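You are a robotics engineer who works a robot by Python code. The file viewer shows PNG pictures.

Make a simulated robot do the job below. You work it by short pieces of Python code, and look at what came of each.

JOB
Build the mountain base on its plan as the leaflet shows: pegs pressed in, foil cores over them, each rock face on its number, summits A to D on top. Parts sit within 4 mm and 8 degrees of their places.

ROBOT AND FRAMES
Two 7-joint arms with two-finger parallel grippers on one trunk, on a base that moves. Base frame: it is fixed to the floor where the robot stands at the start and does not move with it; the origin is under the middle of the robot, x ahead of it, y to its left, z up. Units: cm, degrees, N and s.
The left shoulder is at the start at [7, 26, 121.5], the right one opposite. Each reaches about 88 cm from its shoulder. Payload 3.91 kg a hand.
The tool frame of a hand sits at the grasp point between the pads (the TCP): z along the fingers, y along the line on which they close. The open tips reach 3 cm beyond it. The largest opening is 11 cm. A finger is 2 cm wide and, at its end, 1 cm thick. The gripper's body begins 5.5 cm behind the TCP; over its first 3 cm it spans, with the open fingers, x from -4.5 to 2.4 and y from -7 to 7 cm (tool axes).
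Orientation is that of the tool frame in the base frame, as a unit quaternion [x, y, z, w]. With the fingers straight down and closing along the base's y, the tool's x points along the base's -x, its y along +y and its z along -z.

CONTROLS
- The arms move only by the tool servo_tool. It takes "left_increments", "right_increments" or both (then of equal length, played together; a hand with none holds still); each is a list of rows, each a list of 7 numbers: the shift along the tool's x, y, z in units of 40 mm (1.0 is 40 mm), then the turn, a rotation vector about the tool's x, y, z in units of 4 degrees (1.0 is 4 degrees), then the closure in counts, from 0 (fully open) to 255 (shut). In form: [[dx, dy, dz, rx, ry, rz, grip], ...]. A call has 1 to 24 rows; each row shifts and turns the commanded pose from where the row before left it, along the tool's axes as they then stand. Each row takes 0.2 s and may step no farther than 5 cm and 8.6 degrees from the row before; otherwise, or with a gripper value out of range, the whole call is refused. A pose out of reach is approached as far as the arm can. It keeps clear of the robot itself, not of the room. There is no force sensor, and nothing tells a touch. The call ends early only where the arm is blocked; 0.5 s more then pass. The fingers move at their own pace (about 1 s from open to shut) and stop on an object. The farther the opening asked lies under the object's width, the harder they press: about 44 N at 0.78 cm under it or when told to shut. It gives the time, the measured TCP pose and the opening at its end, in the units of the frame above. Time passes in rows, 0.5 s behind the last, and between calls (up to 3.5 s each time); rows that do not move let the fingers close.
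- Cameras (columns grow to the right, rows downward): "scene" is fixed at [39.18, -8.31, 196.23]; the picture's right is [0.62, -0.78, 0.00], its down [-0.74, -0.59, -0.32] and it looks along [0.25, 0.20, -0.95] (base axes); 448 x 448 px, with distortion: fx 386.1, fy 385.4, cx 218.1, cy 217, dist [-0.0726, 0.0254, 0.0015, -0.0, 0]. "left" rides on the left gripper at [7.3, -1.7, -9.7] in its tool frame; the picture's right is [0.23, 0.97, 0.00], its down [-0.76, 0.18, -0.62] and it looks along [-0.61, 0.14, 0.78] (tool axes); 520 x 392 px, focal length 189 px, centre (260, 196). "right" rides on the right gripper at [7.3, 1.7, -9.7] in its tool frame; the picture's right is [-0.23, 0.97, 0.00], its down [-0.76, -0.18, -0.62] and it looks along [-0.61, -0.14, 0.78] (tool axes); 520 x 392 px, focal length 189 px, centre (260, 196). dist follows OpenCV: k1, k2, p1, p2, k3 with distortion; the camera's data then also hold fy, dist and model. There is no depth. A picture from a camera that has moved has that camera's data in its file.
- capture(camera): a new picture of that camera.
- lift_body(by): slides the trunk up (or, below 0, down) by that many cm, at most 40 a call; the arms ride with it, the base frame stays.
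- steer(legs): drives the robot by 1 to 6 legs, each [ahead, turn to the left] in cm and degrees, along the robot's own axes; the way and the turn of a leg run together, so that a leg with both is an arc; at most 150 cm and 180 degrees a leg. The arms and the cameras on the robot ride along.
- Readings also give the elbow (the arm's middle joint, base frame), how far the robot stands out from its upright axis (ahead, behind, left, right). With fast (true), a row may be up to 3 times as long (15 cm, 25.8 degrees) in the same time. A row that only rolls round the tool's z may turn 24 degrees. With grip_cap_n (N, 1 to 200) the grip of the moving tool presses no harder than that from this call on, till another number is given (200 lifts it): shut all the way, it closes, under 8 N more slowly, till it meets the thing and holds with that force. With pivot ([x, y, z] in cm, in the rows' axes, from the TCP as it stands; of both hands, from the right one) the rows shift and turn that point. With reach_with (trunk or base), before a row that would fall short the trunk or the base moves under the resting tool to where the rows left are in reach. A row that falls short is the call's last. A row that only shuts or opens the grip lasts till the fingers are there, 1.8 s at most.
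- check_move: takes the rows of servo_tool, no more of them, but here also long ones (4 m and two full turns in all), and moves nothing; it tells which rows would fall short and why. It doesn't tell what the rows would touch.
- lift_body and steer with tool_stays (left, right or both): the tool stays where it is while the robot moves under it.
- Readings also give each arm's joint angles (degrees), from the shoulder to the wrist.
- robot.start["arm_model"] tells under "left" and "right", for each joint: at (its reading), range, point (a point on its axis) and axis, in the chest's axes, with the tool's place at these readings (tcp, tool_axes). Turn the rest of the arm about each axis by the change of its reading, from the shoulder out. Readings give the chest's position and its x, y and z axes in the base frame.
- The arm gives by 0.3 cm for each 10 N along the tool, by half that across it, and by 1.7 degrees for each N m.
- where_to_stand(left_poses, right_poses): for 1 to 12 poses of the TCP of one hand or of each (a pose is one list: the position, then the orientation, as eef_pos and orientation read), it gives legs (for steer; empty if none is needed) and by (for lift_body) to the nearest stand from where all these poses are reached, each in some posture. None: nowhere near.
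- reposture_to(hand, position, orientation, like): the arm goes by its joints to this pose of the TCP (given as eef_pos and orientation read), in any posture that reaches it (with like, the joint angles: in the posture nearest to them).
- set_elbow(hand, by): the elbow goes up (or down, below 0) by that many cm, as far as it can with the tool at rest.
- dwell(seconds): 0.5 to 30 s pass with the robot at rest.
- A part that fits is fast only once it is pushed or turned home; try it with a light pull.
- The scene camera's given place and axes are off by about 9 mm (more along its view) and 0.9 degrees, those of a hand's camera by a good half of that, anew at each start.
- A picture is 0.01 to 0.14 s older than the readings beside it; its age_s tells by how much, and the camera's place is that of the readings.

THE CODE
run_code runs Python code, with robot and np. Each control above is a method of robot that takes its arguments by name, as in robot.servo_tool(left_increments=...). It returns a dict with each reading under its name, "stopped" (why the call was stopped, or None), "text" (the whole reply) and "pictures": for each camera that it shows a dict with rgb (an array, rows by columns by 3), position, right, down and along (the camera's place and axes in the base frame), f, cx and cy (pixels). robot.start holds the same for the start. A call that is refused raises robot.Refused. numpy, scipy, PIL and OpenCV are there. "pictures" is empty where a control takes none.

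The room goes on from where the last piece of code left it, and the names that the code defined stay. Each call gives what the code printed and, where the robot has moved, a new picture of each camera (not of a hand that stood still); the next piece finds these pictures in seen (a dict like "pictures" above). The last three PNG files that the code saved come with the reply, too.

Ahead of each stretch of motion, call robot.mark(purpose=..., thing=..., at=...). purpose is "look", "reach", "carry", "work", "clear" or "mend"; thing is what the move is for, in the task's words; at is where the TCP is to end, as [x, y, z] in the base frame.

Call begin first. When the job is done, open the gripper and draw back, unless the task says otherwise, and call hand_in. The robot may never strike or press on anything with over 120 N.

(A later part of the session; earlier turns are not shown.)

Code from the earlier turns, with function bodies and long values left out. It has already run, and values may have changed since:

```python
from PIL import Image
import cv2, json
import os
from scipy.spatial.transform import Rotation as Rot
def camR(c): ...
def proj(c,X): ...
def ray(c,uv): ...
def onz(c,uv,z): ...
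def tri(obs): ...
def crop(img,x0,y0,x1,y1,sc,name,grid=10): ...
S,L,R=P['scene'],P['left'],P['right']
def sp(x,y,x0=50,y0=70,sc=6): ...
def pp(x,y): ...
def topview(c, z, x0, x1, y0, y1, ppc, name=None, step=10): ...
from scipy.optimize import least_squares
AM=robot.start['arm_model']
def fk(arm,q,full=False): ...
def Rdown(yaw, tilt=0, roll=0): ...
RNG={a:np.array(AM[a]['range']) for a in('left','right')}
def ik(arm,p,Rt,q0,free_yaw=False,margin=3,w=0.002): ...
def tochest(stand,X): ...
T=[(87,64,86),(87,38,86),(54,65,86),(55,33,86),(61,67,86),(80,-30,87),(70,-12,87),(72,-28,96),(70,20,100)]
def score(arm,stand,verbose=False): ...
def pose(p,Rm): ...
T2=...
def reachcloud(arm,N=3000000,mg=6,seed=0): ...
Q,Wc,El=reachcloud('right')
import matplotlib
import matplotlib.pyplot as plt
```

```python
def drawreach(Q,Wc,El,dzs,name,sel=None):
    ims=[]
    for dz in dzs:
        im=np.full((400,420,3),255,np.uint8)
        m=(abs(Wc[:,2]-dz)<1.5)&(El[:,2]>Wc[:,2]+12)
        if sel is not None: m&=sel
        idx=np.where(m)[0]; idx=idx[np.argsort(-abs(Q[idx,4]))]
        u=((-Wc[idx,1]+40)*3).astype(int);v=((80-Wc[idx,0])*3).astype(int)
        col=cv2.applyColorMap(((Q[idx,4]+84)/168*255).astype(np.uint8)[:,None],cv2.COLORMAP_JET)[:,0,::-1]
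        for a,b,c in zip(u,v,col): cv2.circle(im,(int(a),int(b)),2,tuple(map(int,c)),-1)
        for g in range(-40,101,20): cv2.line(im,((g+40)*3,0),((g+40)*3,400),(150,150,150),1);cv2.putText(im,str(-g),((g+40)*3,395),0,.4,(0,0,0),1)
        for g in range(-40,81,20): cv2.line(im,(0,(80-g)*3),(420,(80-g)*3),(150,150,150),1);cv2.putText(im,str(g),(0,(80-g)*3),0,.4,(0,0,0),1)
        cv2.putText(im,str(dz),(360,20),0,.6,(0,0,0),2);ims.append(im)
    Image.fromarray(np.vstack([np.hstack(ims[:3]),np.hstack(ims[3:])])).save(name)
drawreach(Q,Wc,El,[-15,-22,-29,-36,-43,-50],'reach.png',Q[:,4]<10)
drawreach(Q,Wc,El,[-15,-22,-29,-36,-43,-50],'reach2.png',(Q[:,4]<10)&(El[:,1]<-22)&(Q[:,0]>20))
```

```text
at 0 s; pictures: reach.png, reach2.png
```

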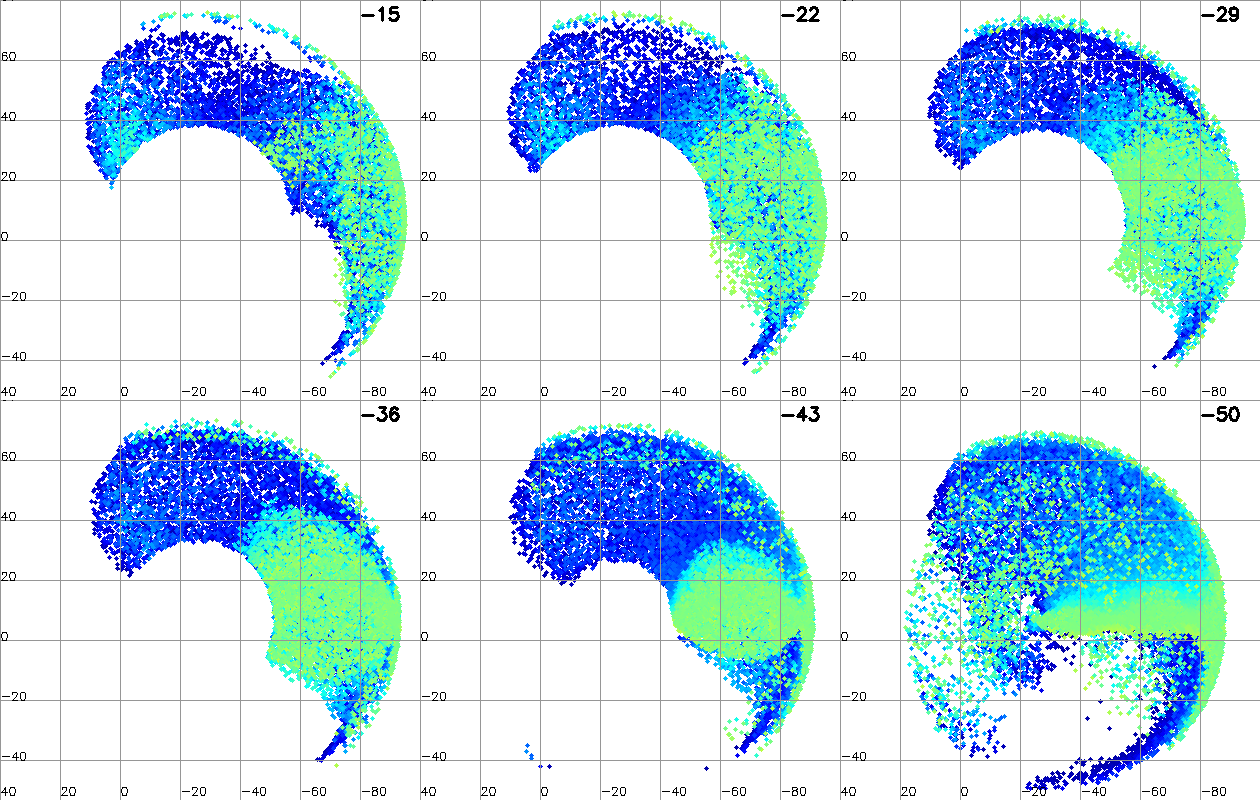

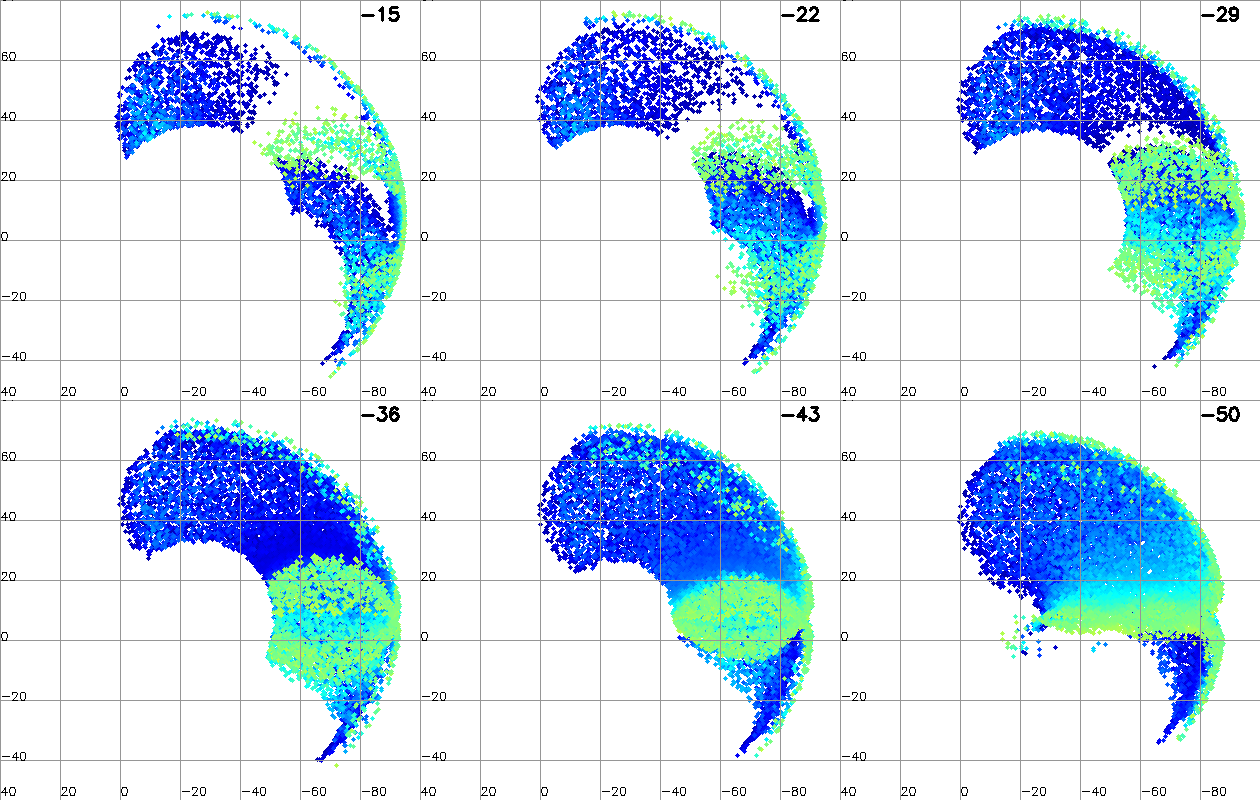

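```python
from scipy import ndimage as ndi
Q,Wc,El=reachcloud('right',8000000,mg=5,seed=1)
sel=(Q[:,4]<30)&(El[:,2]>Wc[:,2]+14)&(El[:,1]<-14)
G=np.zeros((70,80,30),bool) # 2 cm cells x:-50..90,y:-110..50,z:-70..-10
ii=np.floor((Wc[sel]-[-50,-110,-70])/2).astype(int);ok=((ii>=0)&(ii<G.shape)).all(1);G[tuple(ii[ok].T)]=True
G=ndi.binary_closing(G,iterations=1)
D=np.stack([ndi.distance_transform_edt(G[:,:,k])-ndi.distance_transform_edt(~G[:,:,k]) for k in range(30)],2)*2
def marg(arm,st,T):
    X=np.array([tochest(st,x) for x in T])
    if arm=='left': X[:,1]*=-1
    return ndi.map_coordinates(D,((X-[-50,-110,-70])/2-.5).T,order=1,mode='nearest')
T3=[(87,63.5,86),(87,63.5,96),(87,39,86),(53,64,86),(53,64,96),(55,32,86),(55,32,96),(60,66,86),(53.5,42.5,88),(53.5,42.5,97),(79,-28,87),(76,-31,87),(76,-31,96),(70,-12,87),(72,-28,96),(72,20,98),(72,5,98)]
for arm in('right','left'):
    res=[]
    for cz in range(116,141,3):
        for h in (range(0,100,5) if arm=='right' else range(-80,20,5)):
            for d in (20,18,15):
                for s_ in range(-20,56,2):
                    bx,by=d*.985-s_*.174,d*.174+s_*.985
                    m=marg(arm,(bx,by,h,cz),T3);res.append((m.min(),round(bx,1),round(by,1),h,cz))
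    res.sort(reverse=True)
    for r in res[:8]: print(arm,r,marg(arm,r[1:],T3).round(0))
for uv in [(462,178),(500,180),(519,175),(365,174)]: print('left floor',onz(L,uv,0).round(0))
for uv in [(60,118),(20,55)]: print('chair',onz(R,uv,0).round(0))
```

```text
right (np.float64(-0.5066746439160661), 17.3, 17.3, 80, 140) [-0.  5. 14. 16. 21. 33.  0. 12. 36.  7.  3.  2.  3. 18.  3. 10.  7.]
right (np.float64(-1.1065833031629446), 13.9, 24.8, 65, 137) [-1.  3. 13. 17. 21. 33. -1. 12. 21.  5.  2.  2.  5. 11.  8. 11. 14.]
right (np.float64(-1.16610469131879), 16.2, 23.2, 70, 140) [-1.  5. 14. 17. 21. 34.  0. 13. 36.  6.  2. -1.  5. 19.  4. 11. 12.]
right (np.float64(-1.6644167957991396), 18.0, 13.3, 90, 140) [-0.  5. 14. 17. 21. 31.  0. 13. 37.  7.  1. -1. -1. 13. -2. 10.  2.]
right (np.float64(-1.8394031047472832), 15.2, 29.1, 60, 140) [-1.  4. 13. 17. 21. 34.  0. 14. 35.  6. -0. -2.  3. 18.  8. 13. 17.]
right (np.float64(-1.8630328919171848), 16.6, 21.2, 75, 140) [-0.  5. 14. 17. 22. 32. -0. 14. 36.  5.  1. -2.  5. 19.  4. 11.  9.]
right (np.float64(-1.926178450299301), 16.9, 19.2, 80, 140) [ 1.  6. 14. 18. 22. 31. -1. 14. 37.  5.  0. -2.  2. 18.  2. 10.  6.]
right (np.float64(-1.9680540407140654), 16.9, 19.2, 70, 137) [-2.  3. 14. 15. 19. 34. -2. 10. 22.  6.  7.  6.  4.  6. -0.  8. 10.]
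left (np.float64(-1.1780442569521767), 19.7, 3.5, -35, 137) [ 0.  4. 13. 17. 12. 24. -1. 14. 13.  5.  2. -0.  4. 19.  7. 10. 13.]
left (np.float64(-1.9742739805607235), 19.0, 7.4, -45, 140) [-1.  5. 13. 17.  1. 23.  2. 14. 16.  3.  1. -2.  4. 19.  9. 11. 15.]
left (np.float64(-2.096580215373098), 19.4, 5.4, -40, 140) [-1.  4. 12. 17.  6. 25.  3. 13. 19.  6. -2. -2.  4. 18.  9. 12. 15.]
left (np.float64(-2.1813247920498355), 20.0, 1.5, -35, 137) [-2.  4. 12. 16. 12. 23. -2. 12. 12.  7.  3.  2.  6. 21.  9.  9. 12.]
left (np.float64(-2.2087371229948185), 20.4, -0.5, -30, 134) [-2.  2. 13. 15. 18. 16. -2. 13. 12.  5.  4.  1.  4. 21.  6.  9. 11.]
left (np.float64(-2.394502924610933), 18.1, 1.2, -35, 134) [-2.  2. 12. 13. 15. 16. -1. 13. 11.  5.  4.  3.  5. 21. 10. 10. 12.]
left (np.float64(-2.415896072229773), 18.4, -0.8, -40, 131) [-2.  1. 13.  8. 10. 10. -2. 11.  8.  6.  8.  8. 11. 24. 15.  7.  7.]
left (np.float64(-2.462009860311909), 19.7, 3.5, -40, 137) [-2.  4. 13. 15.  7. 21. -2. 13.  9.  6.  4.  3.  6. 21. 11.  8. 12.]
left floor [[ 81. 214.   0.]]
left floor [[ 75. 245.   0.]]
left floor [[ 68. 255.   0.]]
left floor [[ 95. 137.   0.]]
chair [[  30. -130.   -0.]]
chair [[  -1. -123.    0.]]
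at 0 s; pictures: none, as the robot has not moved
```

```python
import pickle
LOG=[]   # all hand pictures with their readings
def keep(r,tag):
    global cur
    cur=r
    for k,c in r['pictures'].items():
        d=dict(c);d.update(cam=k,tag=tag,t=r.get('t'))
        if k!='scene' and k+'_eef_pos' in r:
            d.update(p=np.array(r[k+'_eef_pos']),q=np.array(r[k+'_orientation']),w=r[k+'_gripper_width'])
        LOG.append(d)
keep(robot.start,'start')
robot.mark(purpose='reach',thing='pegs',at=[24.5,42.7,128])
r=robot.lift_body(by=11);print(r['text'])
r=robot.steer(legs=[[0,42],[17.9,20]]);print(r['text']);keep(r,'stand1')
print(r['pictures'].keys())
```

```text
t: 1.9
left_eef_pos: [44.05, 40.52, 127.67]
left_orientation: [0.0, 1.0, -0.001, -0.001]
left_gripper_width: 11.01
left_joint angles: [-19.7, 144.1, 18.7, 114.1, -55.1, 39.7, 146.1]
left_elbow: [20.47, 47.17, 160.7]
right_eef_pos: [31.66, 1.64, 128.03]
right_orientation: [0.001, 1.0, 0.001, 0.0]
right_gripper_width: 11.01
right_joint angles: [126.0, -0.7, -79.5, 118.5, -78.9, 35.7, -143.8]
right_elbow: [37.05, -22.51, 155.17]
trunk travel left (down, up): [-83.5, 10.5]
robot x, y, heading: [0.19, -0.15, 0.2]
stands out: [49.5, 28.4, 55.6, 32.3]
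chest position: [0.16, 0.11, 132.55]
chest axes: [[1.0, 0.0, -0.0007], [0.0, 1.0, -0.0005], [0.0007, 0.0005, 1.0]]
t: 6.0
left_eef_pos: [-3.39, 72.24, 127.67]
left_orientation: [-0.512, 0.859, 0.001, 0.0]
left_gripper_width: 11.01
left_joint angles: [-19.6, 144.1, 18.7, 114.0, -55.1, 39.7, 146.0]
left_elbow: [-20.44, 54.94, 160.8]
right_eef_pos: [25.03, 43.01, 128.22]
right_orientation: [-0.511, 0.859, 0.0, 0.0]
right_gripper_width: 11.01
right_joint angles: [126.1, -0.6, -79.5, 118.3, -79.0, 35.9, -144.0]
right_elbow: [48.87, 36.29, 155.31]
trunk travel left (down, up): [-83.5, 10.5]
robot x, y, heading: [11.43, 14.36, 61.7]
stands out: [49.4, 28.4, 55.5, 32.3]
chest position: [11.41, 14.33, 132.37]
chest axes: [[0.4754, 0.8798, 0.0], [-0.8798, 0.4754, -0.0005], [-0.0004, 0.0002, 1.0]]
dict_keys([])
at 6 s; pictures: scene, right, left
```

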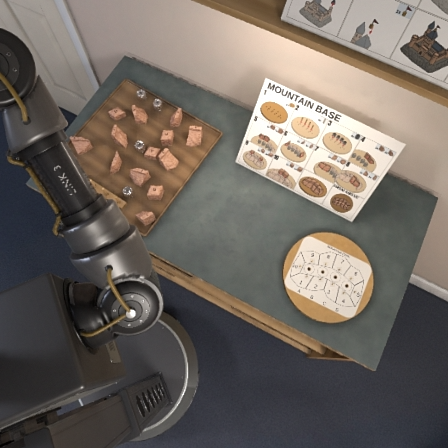

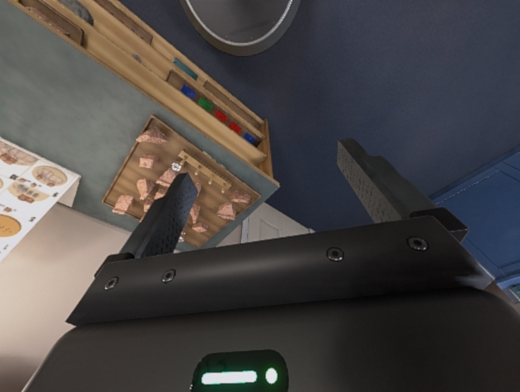

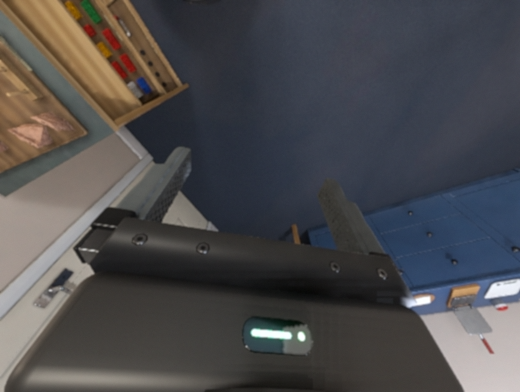

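```python
state={k:r[k] for k in r if k not in('pictures','text')}
def addpic(c,tag,cam='right',st=None):
    st=st or state
    d=dict(c);d.update(cam=cam,tag=tag,t=st.get('t'))
    if cam!='scene': d.update(p=np.array(st[cam+'_eef_pos']),q=np.array(st[cam+'_orientation']),w=st[cam+'_gripper_width'],j=st[cam+'_joint angles'])
    LOG.append(d);return d
def snap(tag,cam='right'):
    rr=robot.capture(camera=cam)
    state.update({k:rr[k] for k in rr if k not in('pictures','text','stopped')})
    d=addpic(rr['pictures'][cam],tag,cam)
    if cam=='right': d['cmd']=np.array(CMD)
    V[tag]=d;return d
V={}
def ypr(q,near):
    Rm=Rot.from_quat(q).as_matrix();a=Rot.from_matrix(Rm@np.diag([-1,1,-1.])).as_euler('ZYX',degrees=True)
    return np.array([a[0]+360*np.round((near-a[0])/360),-a[1],-a[2]])
def g_of(w): return float(np.clip(255*(1-w/11.0),0,255))
CMD=np.r_[state['right_eef_pos'],ypr(state['right_orientation'],420)];GRIP=0.
print(CMD, np.abs(Rdown(*CMD[3:])-Rot.from_quat(state['right_orientation']).as_matrix()).max())
def plan_path(start,wps,vmax=4.6,wmax=8.2,acc=0.34,blend=6.,vend=None):
    W=np.array([start]+[np.r_[w,np.zeros(6-len(w))] for w in wps],float)
    def seglen(a,b): return max(np.linalg.norm(b[:3]-a[:3])/vmax,np.linalg.norm(b[3:]-a[3:])/wmax,1e-6)
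    pts=[W[0]]
    for i in range(1,len(W)-1):
        a,b,c=W[i-1],W[i],W[i+1]
        bl=blend[i-1] if hasattr(blend,'__len__') else blend
        f1=min(.5 if i>1 else .7,bl/vmax/seglen(a,b));f2=min(.5 if i<len(W)-2 else .7,bl/vmax/seglen(b,c))
        p0=b+(a-b)*f1;p2=b+(c-b)*f2
        for t in np.linspace(0,1,12): pts.append((1-t)**2*p0+2*t*(1-t)*b+t*t*p2)
    pts.append(W[-1]);pts=np.array(pts)
    s=np.r_[0,np.cumsum([seglen(a,b) for a,b in zip(pts[:-1],pts[1:])])];Ltot=s[-1]
    n=1
    while True:
        v=np.minimum(1,acc*np.minimum(np.arange(n)+1,n-np.arange(n)-.4))
        if v.sum()>=Ltot: break
        n+=1
    ss=np.cumsum(v)/v.sum()*Ltot
    return np.stack([np.interp(ss,s,pts[:,k]) for k in range(6)],1)
def torows(start,path,grips):
    rows=[];p=start[:3];Rm=Rdown(*start[3:])
    for x,g in zip(path,grips):
        Rn=Rdown(*x[3:])
        rows.append([*map(float,Rm.T@(x[:3]-p)/4),*map(float,np.degrees(Rot.from_matrix(Rm.T@Rn).as_rotvec())/4),float(g)])
        p,Rm=x[:3],Rn
    return rows
def meas(): return np.r_[state['right_eef_pos'],ypr(state['right_orientation'],CMD[3])]
def check(wps,start=None,**k):
    start=CMD if start is None else start
    path=plan_path(start,wps,**k)
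    if len(path)>24: path=path[np.unique(np.linspace(0,len(path)-1,24).round().astype(int))]
    return robot.check_move(right_increments=torows(start,path,[GRIP]*len(path)))['text']
def play(path,grips,**kw):
    global CMD,GRIP
    nc=int(np.ceil(len(path)/24))
    for idx in np.array_split(np.arange(len(path)),nc):
        rr=robot.servo_tool(right_increments=torows(CMD,path[idx],[grips[i] for i in idx]),**kw)
        state.update({k:rr[k] for k in rr if k not in('pictures','text')})
        CMD=path[idx[-1]].copy();GRIP=grips[idx[-1]]
        if rr['stopped']: print('STOPPED',rr['text']);raise RuntimeError('stopped')
    m=meas()
    print('t',state['t'],'rows',len(path),'at',m.round(2),'err',(m-CMD).round(2),'w',state['right_gripper_width'],'J',state['right_joint angles'],'chest z',state['chest position'][2])
    return rr
def go(wps,w=None,wfrom=0.,kw={},**k):
    path=plan_path(CMD,wps,**k)
    g=GRIP if w is None else g_of(w)
    grips=[g if i>=wfrom*len(path) else GRIP for i in range(len(path))]
    return play(path,grips,**kw)
d=snap('stand1');print(d['p'],d['position'],d['age_s'])
print(check([[46,45,108,370,12],[53.5,42.5,97,365,0],[53.5,42.5,89,365,0]]))
print(check([[46,45,108,370,12],[53.5,42.5,97,365,0],[70,15,102,320],[73.5,-15.4,97,255],[73.5,-15.4,88,255]]))
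```

```text
[ 25.03        43.01       128.22       421.49494575  -0.
  -0.        ] 1.2246467991473532e-16
[ 25.03  43.01 128.22] [ 20.    37.36 137.86] 0.097
every row is in reach
every row is in reach
at 6 s; pictures: scene
```

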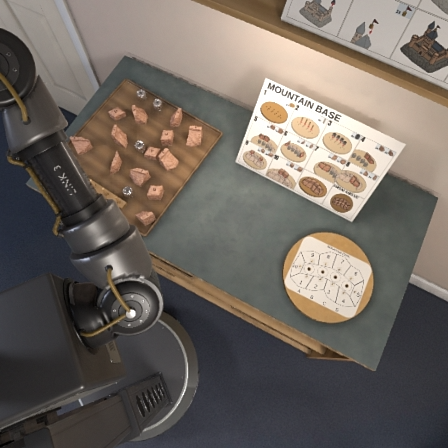

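```python
robot.mark(purpose='reach',thing='peg',at=[54,42.5,89])
go([[51,45,104,375,15]],w=8)
d=snap('a1')
def show(d,name='v.png',box=(0,0,520,280),sc=2.5,grid=20): crop(d['rgb'],*box,sc,name,grid)
show(d)
```

```text
t 8.8 rows 11 at [5.1110e+01 4.5020e+01 1.0379e+02 3.7522e+02 1.4920e+01 2.6000e-01] err [ 0.11  0.02 -0.21  0.22 -0.08  0.26] w 8.0 J [108.5, 17.1, -124.1, 122.7, -69.6, -7.3, -122.4] chest z 132.17
at 9 s; pictures: scene, right, v.png
```

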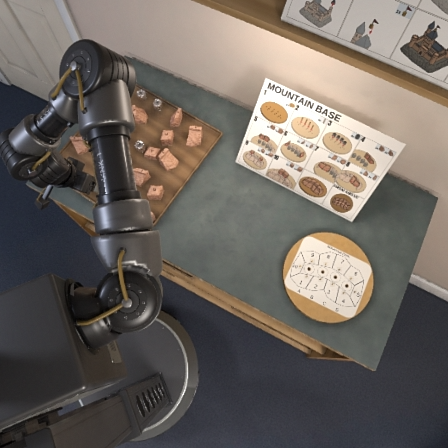

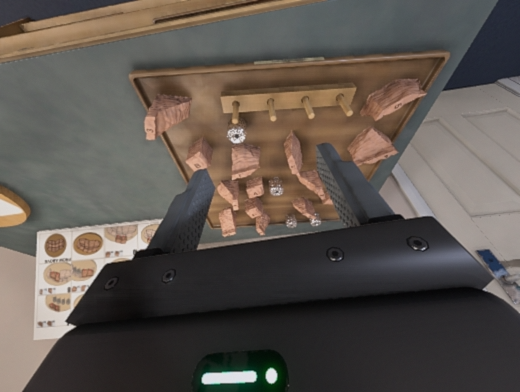

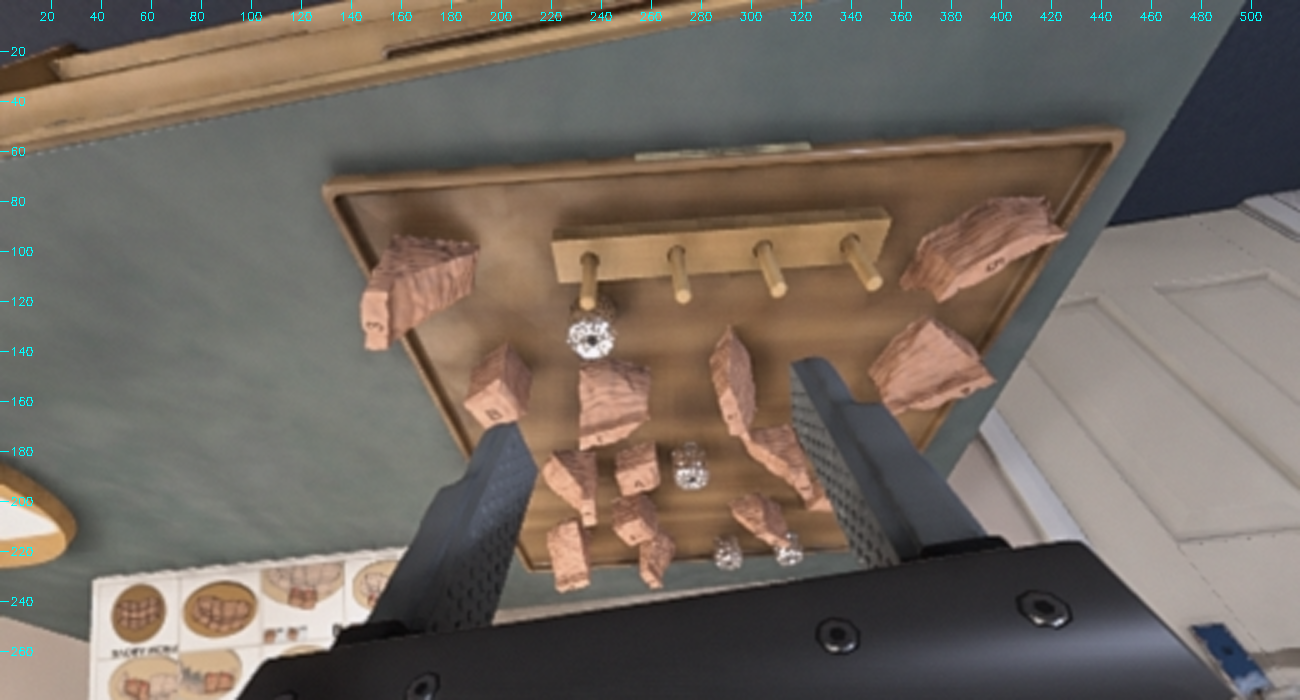

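```python
show(V['a1'],'v.png',(210,70,370,150),8,10)
show(V['stand1'],'v2.png',(120,110,260,230),8,10)
print(V['a1']['p'],V['a1']['position'],state['t'])
V['r0']=[d for d in LOG if d['cam']=='right' and d['tag']=='start'][0]
```

```text
[ 51.11  45.02 103.79] [ 41.28  44.48 111.41] 8.8
at 9 s; pictures: v.png, v2.png
```

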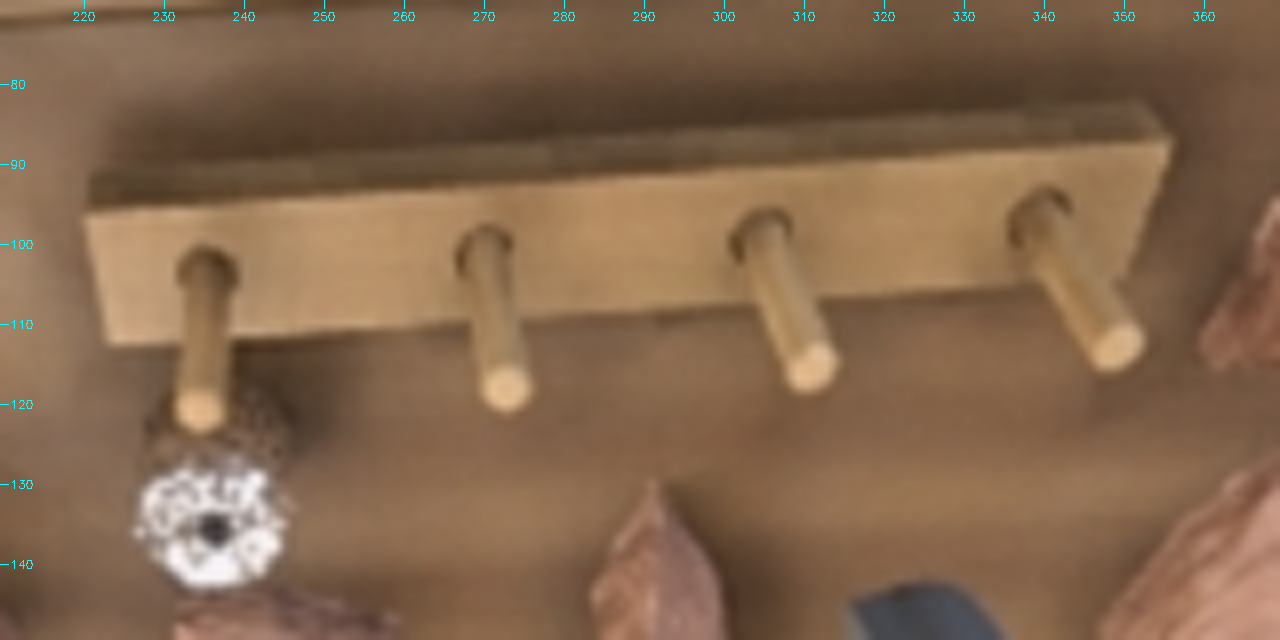

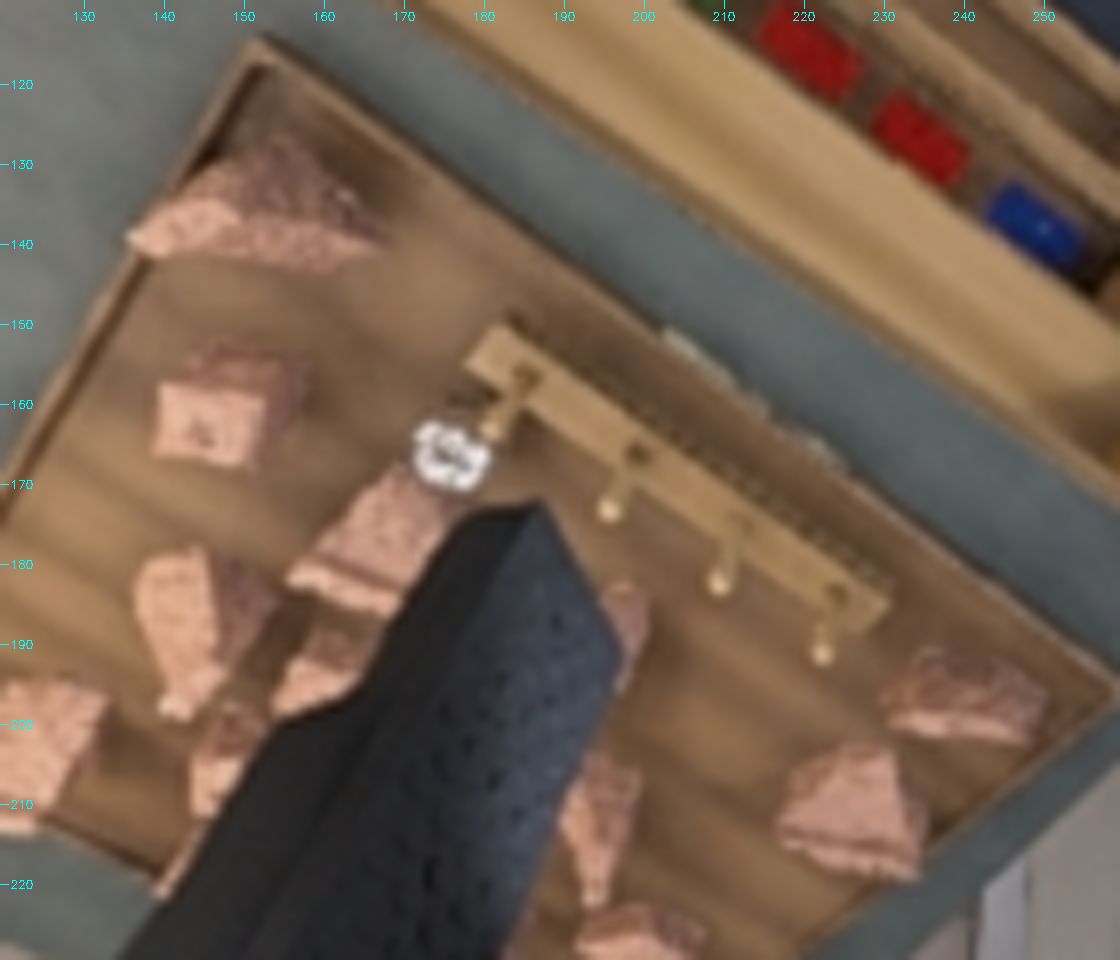

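```python
OBS={}
def ob(tag,box=None,**pts):
    # box=(x0,y0,scale): the points are given in the enlarged crop
    for n,uv in pts.items():
        if box: uv=(box[0]+uv[0]/box[2]-.5,box[1]+uv[1]/box[2]-.5)
        OBS.setdefault(n,{})[tag]=np.array(uv,float)
ob('a1',(210,70,8),p1=(201,409),p2=(506,387),p3=(812,366),p4=(1116,346),h1=(208,273),h2=(485,254),h3=(762,235),h4=(1040,216),k1=(214,529),rk1=(84,215),rk2=(108,347),rk3=(1172,140))
ob('stand1',(120,110,8),p1=(492,430),p2=(609,509),p3=(718,582),p4=(822,653),k1=(453,457),rk1=(503,322),rk2=(466,364),rk3=(892,601),tc1=(258,47),B=(203,435))
ob('r0',p1=(458.7,163.2),p2=(484.7,156.6),p3=(511.5,150.3),k1=(442.7,172.5),k2=(454.5,208),tc1=(386,154),rk1=(435.5,152.7),rk2=(433.6,161.2))
ob('a1',(0,0,2.5),tc1=(328,190),k2=(691,477),B=(494,414))
HE=np.zeros(6)   # camera correction in its own axes: shift (cm), turn (deg)
def cal(d,he=None,dv=None):
    he=HE if he is None else he
    if dv is None: dv=d.get('dv',np.zeros(6))
    R0=camR(d);u,_,vt=np.linalg.svd(R0);R0=u@vt
    c=dict(d);c['position']=np.array(d['position'])+R0.T@he[:3]+dv[:3]
    Rn=Rot.from_rotvec(np.radians(he[3:]+dv[3:])).as_matrix().T@R0
    c['right'],c['down'],c['along']=Rn;c['cx']=259.5;c['cy']=195.5
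    return c
PT={}
def BA(names=None,sp_=0.06,sr=0.1,px=0.4,verbose=True,setdv=True):
    global HE
    names=[n for n in (names or OBS) if len(OBS[n])>=2]
    tags=sorted({t for n in names for t in OBS[n]})
    X0=np.array([tri([(cal(V[t]),uv) for t,uv in OBS[n].items()])[0] for n in names])
    idx={t:[i for i,n in enumerate(names) if t in OBS[n]] for t in tags}
    UV={t:np.array([OBS[names[i]][t] for i in idx[t]]) for t in tags}
    nt=len(tags)
    def f(x):
        he=x[:6];dv=x[6:6+6*nt].reshape(-1,6);X=x[6+6*nt:].reshape(-1,3)
        res=[he/np.array([.35,.35,.35,.4,.4,.4]),(dv/np.array([sp_]*3+[sr]*3)).ravel()]
        for k,t in enumerate(tags): res.append(((proj(cal(V[t],he,dv[k]),X[idx[t]])-UV[t])/px).ravel())
        return np.concatenate(res)
    s=least_squares(f,np.r_[HE,np.zeros(6*nt),X0.ravel()],loss='soft_l1',f_scale=2.)
    HE=s.x[:6];C=np.linalg.inv(s.jac.T@s.jac);sd=np.sqrt(np.diag(C))
    dv=s.x[6:6+6*nt].reshape(-1,6);X=s.x[6+6*nt:].reshape(-1,3)
    print('HE',HE.round(2),'sd',sd[:6].round(2))
    for k,t in enumerate(tags):
        if setdv: V[t]['dv']=dv[k]
        e=proj(cal(V[t],HE,dv[k]),X[idx[t]])-UV[t]
        if verbose: print(t,'dv',dv[k].round(2),'rms',np.sqrt((e**2).mean()).round(2),[(names[i],x.round(1)) for i,x in zip(idx[t],e) if abs(x).max()>1])
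    for i,n in enumerate(names):
        PT[n]=X[i]
        if verbose: print(n,X[i].round(2),sd[6+6*nt+3*i:9+6*nt+3*i].round(2))
np.set_printoptions(suppress=True,linewidth=200)
BA()
```

```text
HE [-0.06  0.22  0.03 -0.45  0.22 -0.04] sd [0.28 0.29 0.28 0.24 0.19 0.19]
a1 dv [-0.01 -0.02 -0.02 -0.   -0.   -0.03] rms 0.11 []
r0 dv [ 0.01  0.01  0.    0.01 -0.    0.05] rms 0.18 []
stand1 dv [-0.    0.01  0.01 -0.04  0.02 -0.02] rms 0.21 []
p1 [55.62 43.02 88.87] [0.29 0.26 0.43]
p2 [55.12 47.98 88.91] [0.32 0.27 0.45]
p3 [54.71 52.96 88.87] [0.35 0.31 0.49]
p4 [54.12 57.77 89.19] [0.45 0.49 0.76]
k1 [59.87 42.97 86.18] [0.32 0.26 0.44]
rk1 [54.74 40.95 84.31] [0.28 0.25 0.44]
rk2 [57.09 41.11 84.52] [0.29 0.26 0.44]
rk3 [52.93 59.82 84.62] [0.37 0.48 0.76]
tc1 [52.74 29.59 83.5 ] [0.22 0.25 0.41]
B [64.95 36.03 87.53] [0.46 0.29 0.57]
k2 [74.3  50.97 86.06] [0.48 0.32 0.47]
at 9 s; pictures: none, as the robot has not moved
```

```python
go([[55.6,43.0,94.5,365.5,0]],w=4)
d=snap('a2')
show(d,'v.png',(120,20,440,240),4,20)
```

```text
t 10.1 rows 5 at [ 55.52  43.1   94.4  365.84  -0.02   0.34] err [-0.08  0.1  -0.1   0.34 -0.02  0.34] w 4.02 J [93.8, 32.5, -123.1, 109.7, -59.8, -6.8, -139.8] chest z 132.42
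at 10 s; pictures: scene, right, v.png
```

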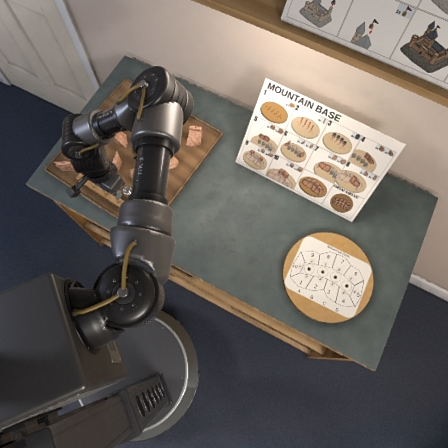

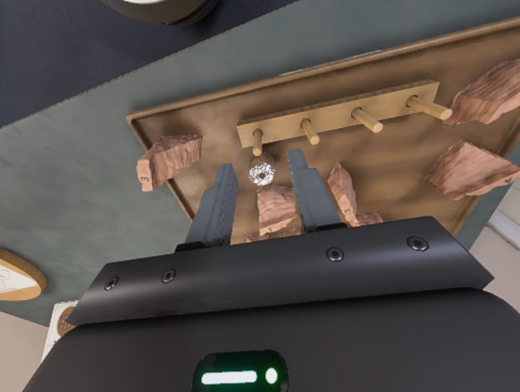

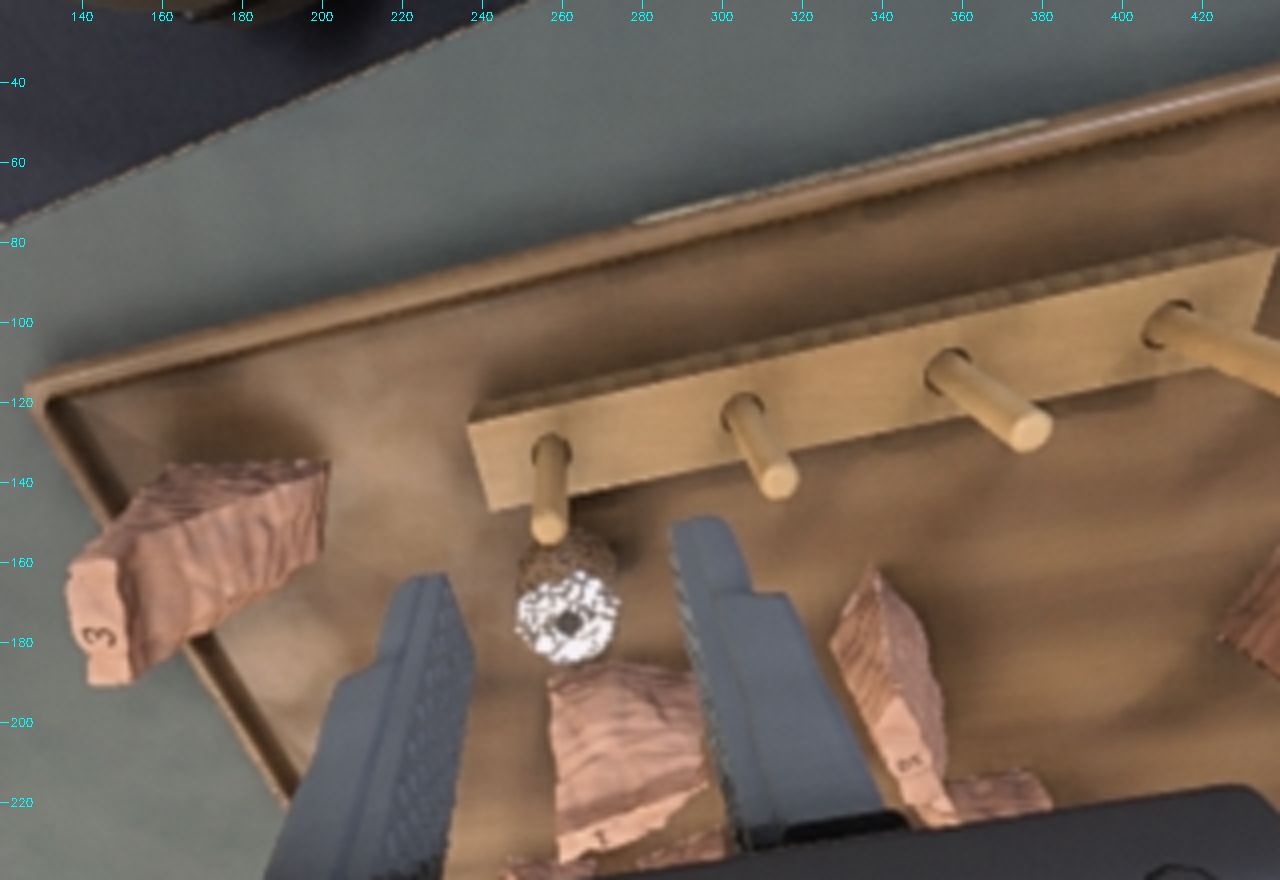

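```python
def toolcam(d,he=None):
    # the camera in the tool frame
    he=HE if he is None else he
    c=dict(position=NOMP,right=NOMR[0],down=NOMR[1],along=NOMR[2],f=188.9,cx=259.5,cy=195.5,rgb=d['rgb'] if d else None)
    return cal(c,he,np.zeros(6))
ps=[];Rs=[]
for t in('r0','stand1','a1','a2'):
    d=V[t];Rt=Rot.from_quat(d['q']).as_matrix();ps.append(Rt.T@(d['position']-d['p']));Rs.append(camR(d)@Rt)
NOMP=np.mean(ps,0);NOMR=np.mean(Rs,0);print(np.round(ps,3),NOMR.round(4))
def tile(items,sc,name,cols=3):
    ims=[]
    for img,x0,y0,w_,h_ in items:
        crop(img,x0,y0,x0+w_,y0+h_,sc,'_t.png',10);ims.append(np.array(Image.open('_t.png')))
    os.remove('_t.png')
    while len(ims)%cols: ims.append(np.zeros_like(ims[0]))
    Image.fromarray(np.vstack([np.hstack(ims[i:i+cols]) for i in range(0,len(ims),cols)])).save(name)
tile([(V['r0']['rgb'],165,160,40,45),(V['a1']['rgb'],185,160,40,45),(V['a2']['rgb'],205,150,40,45),(V['r0']['rgb'],330,130,40,45),(V['a1']['rgb'],305,130,40,45),(V['a2']['rgb'],275,140,40,45)],10,'f.png')
for w in(11.01,8,4.02):
    print(w,proj(toolcam(None),[[1,-w/2,3],[-1,-w/2,3],[1,w/2,3],[-1,w/2,3],[1,-w/2-1,3],[1,w/2+1,3]]).round(1).tolist())
show(V['a2'],'v.png',(230,70,460,190),6,10)
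```

```text
[[ 7.474  1.834 -9.686]
 [ 7.366  1.724 -9.64 ]
 [ 7.341  2.015 -9.851]
 [ 7.181  1.702 -9.638]] [[-0.2265  0.974   0.0008]
 [-0.7615 -0.1766 -0.6236]
 [-0.6072 -0.1418  0.7818]]
11.01 [[186.7, 168.2], [197.6, 188.2], [331.6, 137.5], [331.3, 162.2], [175.0, 170.6], [346.4, 134.3]]
8 [[204.7, 164.4], [214.3, 184.9], [309.8, 142.1], [311.4, 166.1], [192.7, 166.9], [324.2, 139.1]]
4.02 [[229.3, 159.1], [237.2, 180.5], [282.1, 148.0], [285.9, 171.0], [216.8, 161.8], [295.9, 145.0]]
at 10 s; pictures: f.png, v.png
```

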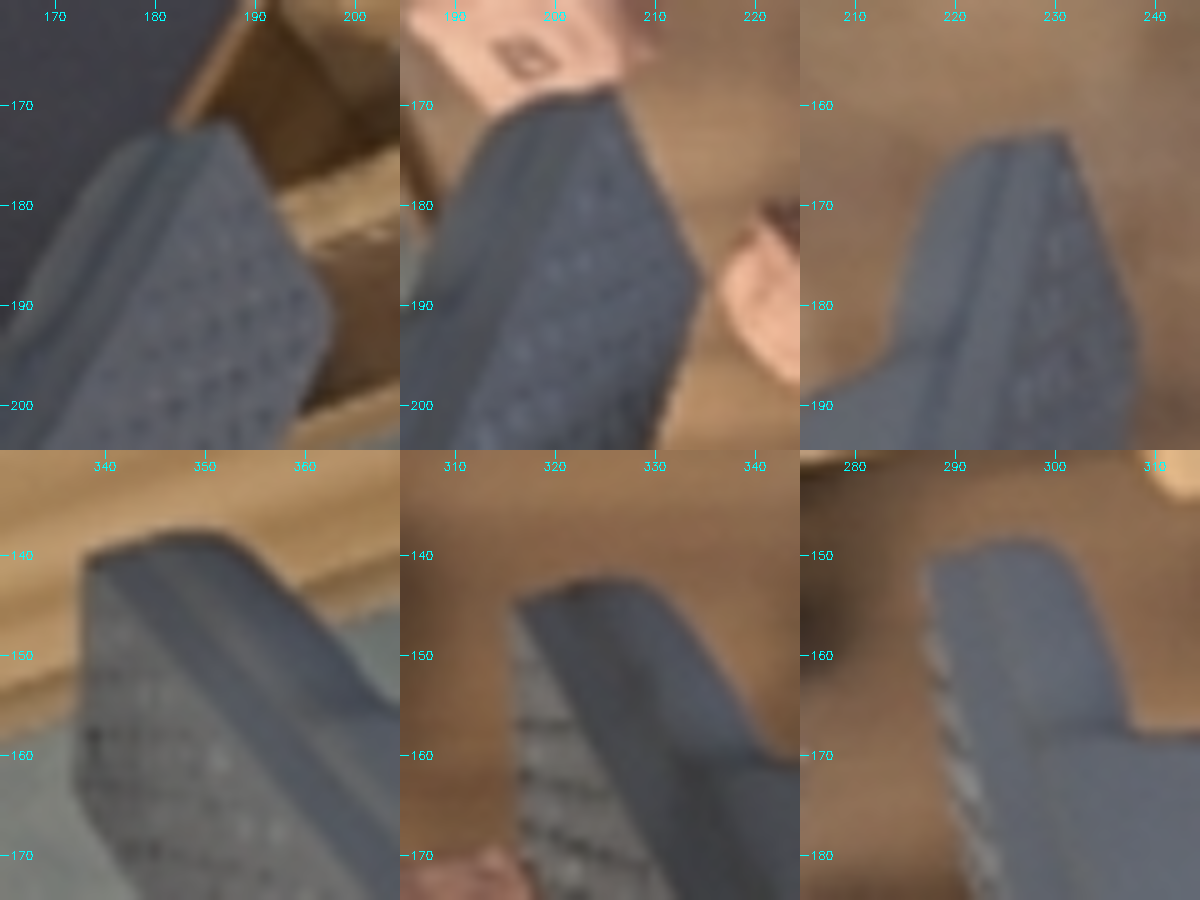

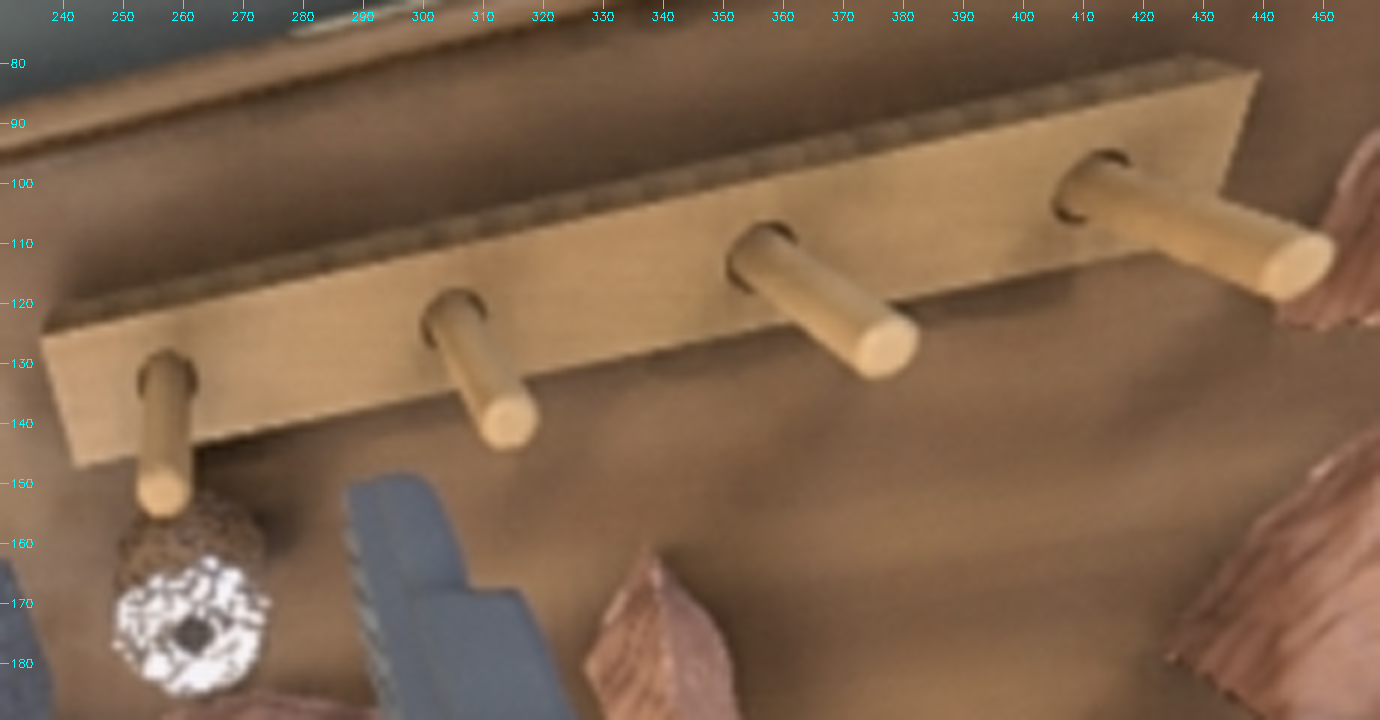

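```python
NOMP=np.array([7.3,1.7,-9.7])
u_,_,vt_=np.linalg.svd(NOMR);NOMR=u_@vt_
ob('a2',(230,70,6),p1=(163,491),p2=(509,420),p3=(885,345),p4=(1298,265),h1=(167,379),h2=(454,319),h3=(762,258),h4=(1094,186),k1=(191,634),rk1=(41,336),rk2=(76,468),rk3=(1260,72))
ob('a2',(120,20,4),tc1=(33,390))
FING=[(11.01,1,-1,(187.5,171.3)),(8,1,-1,(206,167.8)),(4.02,1,-1,(231,162.2)),(11.01,-1,-1,(198,189.5)),(8,-1,-1,(215,186.5)),(4.02,-1,-1,(238.5,182)),
      (11.01,1,1,(337.7,140)),(8,1,1,(315.6,144.7)),(4.02,1,1,(286.7,150.4)),(11.01,-1,1,(336.7,164))]
FP=np.array([1,3,0.])
def BA(names=None,sp_=0.08,sr=0.1,px=0.4,verbose=True,setdv=True):
    global HE,FP
    names=[n for n in (names or OBS) if len(OBS[n])>=2]
    tags=sorted({t for n in names for t in OBS[n]})
    X0=np.array([tri([(cal(V[t]),uv) for t,uv in OBS[n].items()])[0] for n in names])
    idx={t:[i for i,n in enumerate(names) if t in OBS[n]] for t in tags}
    UV={t:np.array([OBS[names[i]][t] for i in idx[t]]) for t in tags}
    nt=len(tags);FU=np.array([f[3] for f in FING]);FW=np.array([f[:3] for f in FING])
    def f(x):
        he=x[:6];fp=x[6:9];dv=x[9:9+6*nt].reshape(-1,6);X=x[9+6*nt:].reshape(-1,3)
        res=[he/np.array([.35,.35,.35,.4,.4,.4]),(dv/np.array([sp_]*3+[sr]*3)).ravel(),(fp-[1,3,0])/[.15,.15,.1]]
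        F=np.c_[FW[:,1]*fp[0],FW[:,2]*(FW[:,0]+fp[2])/2,np.full(len(FW),fp[1])]
        res.append(((proj(toolcam(None,he),F)-FU)/.6).ravel())
        for k,t in enumerate(tags): res.append(((proj(cal(V[t],he,dv[k]),X[idx[t]])-UV[t])/px).ravel())
        return np.concatenate(res)
    s=least_squares(f,np.r_[HE,FP,np.zeros(6*nt),X0.ravel()],loss='soft_l1',f_scale=2.)
    HE=s.x[:6];FP=s.x[6:9];C=np.linalg.inv(s.jac.T@s.jac);sd=np.sqrt(np.diag(C))
    dv=s.x[9:9+6*nt].reshape(-1,6);X=s.x[9+6*nt:].reshape(-1,3)
    print('HE',HE.round(2),'sd',sd[:6].round(2),'finger',FP.round(2),'cam in tool',toolcam(None)['position'].round(2))
    if verbose: print('finger res',(s.fun[9+6*nt:9+6*nt+2*len(FING)]*.6).round(1))
    for k,t in enumerate(tags):
        if setdv: V[t]['dv']=dv[k]
        e=proj(cal(V[t],HE,dv[k]),X[idx[t]])-UV[t]
        if verbose: print(t,'dv',dv[k].round(2),'rms',np.sqrt((e**2).mean()).round(2),[(names[i],x.round(1)) for i,x in zip(idx[t],e) if abs(x).max()>1])
    for i,n in enumerate(names):
        PT[n]=X[i]
        if verbose: print(n,X[i].round(2),sd[9+6*nt+3*i:12+6*nt+3*i].round(2))
BA()
def tcp_of(d):
    c=cal(d);t=toolcam(None);Rt=camR(c).T@camR(t)
    return c['position']-Rt@t['position'],Rt
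for t in('stand1','a1','a2'):
    p_,Rt=tcp_of(V[t]);print(t,'cam',p_.round(2),ypr(Rot.from_matrix(Rt).as_quat(),380).round(2),'read',V[t]['p'],ypr(V[t]['q'],380).round(2),'cmd',V[t]['cmd'].round(2))
```

```text
HE [-0.13  0.01  0.28 -0.39  0.07 -0.06] sd [0.04 0.1  0.14 0.17 0.14 0.12] finger [0.92 2.93 0.11] cam in tool [ 7.15  1.53 -9.48]
finger res [ 0.2  0.   0.  -0.3  0.2  0.  -0.1  0.5  0.1  0.2 -0.   0.2 -0.1 -0.1 -0.4 -0.1 -0.1  0.2  0.2 -0.8]
a1 dv [-0.01 -0.1  -0.04  0.01 -0.06 -0.03] rms 0.11 []
a2 dv [ 0.    0.07  0.02 -0.01  0.06 -0.02] rms 0.07 []
r0 dv [ 0.04  0.    0.01 -0.02 -0.02  0.1 ] rms 0.2 []
stand1 dv [-0.03  0.02  0.01  0.01  0.04  0.01] rms 0.21 []
p1 [55.72 42.8  88.46] [0.13 0.08 0.22]
p2 [55.23 47.77 88.48] [0.14 0.09 0.24]
p3 [54.82 52.75 88.43] [0.15 0.13 0.26]
p4 [54.4  57.74 88.44] [0.14 0.16 0.25]
h1 [55.66 42.81 84.22] [0.24 0.09 0.54]
h2 [55.27 47.8  84.13] [0.21 0.12 0.48]
h3 [54.96 52.89 83.9 ] [0.18 0.17 0.4 ]
h4 [54.45 57.86 84.03] [0.16 0.2  0.34]
k1 [59.95 42.72 85.79] [0.15 0.09 0.23]
rk1 [54.77 40.71 83.93] [0.12 0.09 0.23]
rk2 [57.16 40.89 84.09] [0.13 0.09 0.23]
rk3 [53.07 59.66 84.12] [0.14 0.18 0.28]
tc1 [52.73 29.36 83.16] [0.11 0.1  0.2 ]
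B [64.96 35.79 87.21] [0.41 0.15 0.46]
k2 [74.39 50.69 85.63] [0.29 0.17 0.29]
stand1 cam [ 24.93  42.98 128.16] [421.53  -0.04  -0.03] read [ 25.03  43.01 128.22] [421.49  -0.    -0.  ] cmd [ 25.03  43.01 128.22 421.49  -0.    -0.  ]
a1 cam [ 50.95  45.18 103.89] [375.2   14.93   0.38] read [ 51.11  45.02 103.79] [375.22  14.92   0.26] cmd [ 51.  45. 104. 375.  15.   0.]
a2 cam [55.64 43.21 94.36] [365.88   0.01   0.24] read [55.52 43.1  94.4 ] [365.84  -0.02   0.34] cmd [ 55.6  43.   94.5 365.5   0.    0. ]
at 10 s; pictures: none, as the robot has not moved
```

```python
def pose_est(d):
    p_,Rt=tcp_of(d);a=np.r_[p_,ypr(Rot.from_matrix(Rt).as_quat(),d['cmd'][3])];b=np.r_[d['p'],ypr(d['q'],d['cmd'][3])]
    return (a+b)/2
def grip(w,n=1,**kw):
    return play(np.array([CMD]*n),[g_of(w)]*n,**kw)
err=pose_est(V['a2'])-V['a2']['cmd'];print(err.round(2))
tgt=np.array([55.72,42.8,89.0,365.5,0,0])
go([tgt-err],w=3)
d=snap('a3')
grip(0)
d=snap('a4')
tile([(V['a3']['rgb'],220,110,100,120),(V['a4']['rgb'],220,110,100,120)],6,'v.png',2)
```

```text
[-0.02  0.15 -0.12  0.36 -0.    0.29]
t 11.3 rows 4 at [ 55.82  42.64  88.93 365.27   0.12  -0.11] err [ 0.08 -0.01 -0.19  0.14  0.12  0.18] w 2.99 J [87.2, 31.9, -124.4, 104.7, -55.5, -10.9, -143.5] chest z 132.42
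t 12.2 rows 1 at [ 55.67  42.58  88.94 365.27  -0.32  -0.47] err [-0.07 -0.07 -0.18  0.14 -0.32 -0.18] w 0.64 J [87.1, 32.4, -124.3, 105.1, -55.0, -11.3, -143.8] chest z 132.42
at 12 s; pictures: scene, right, v.png
```

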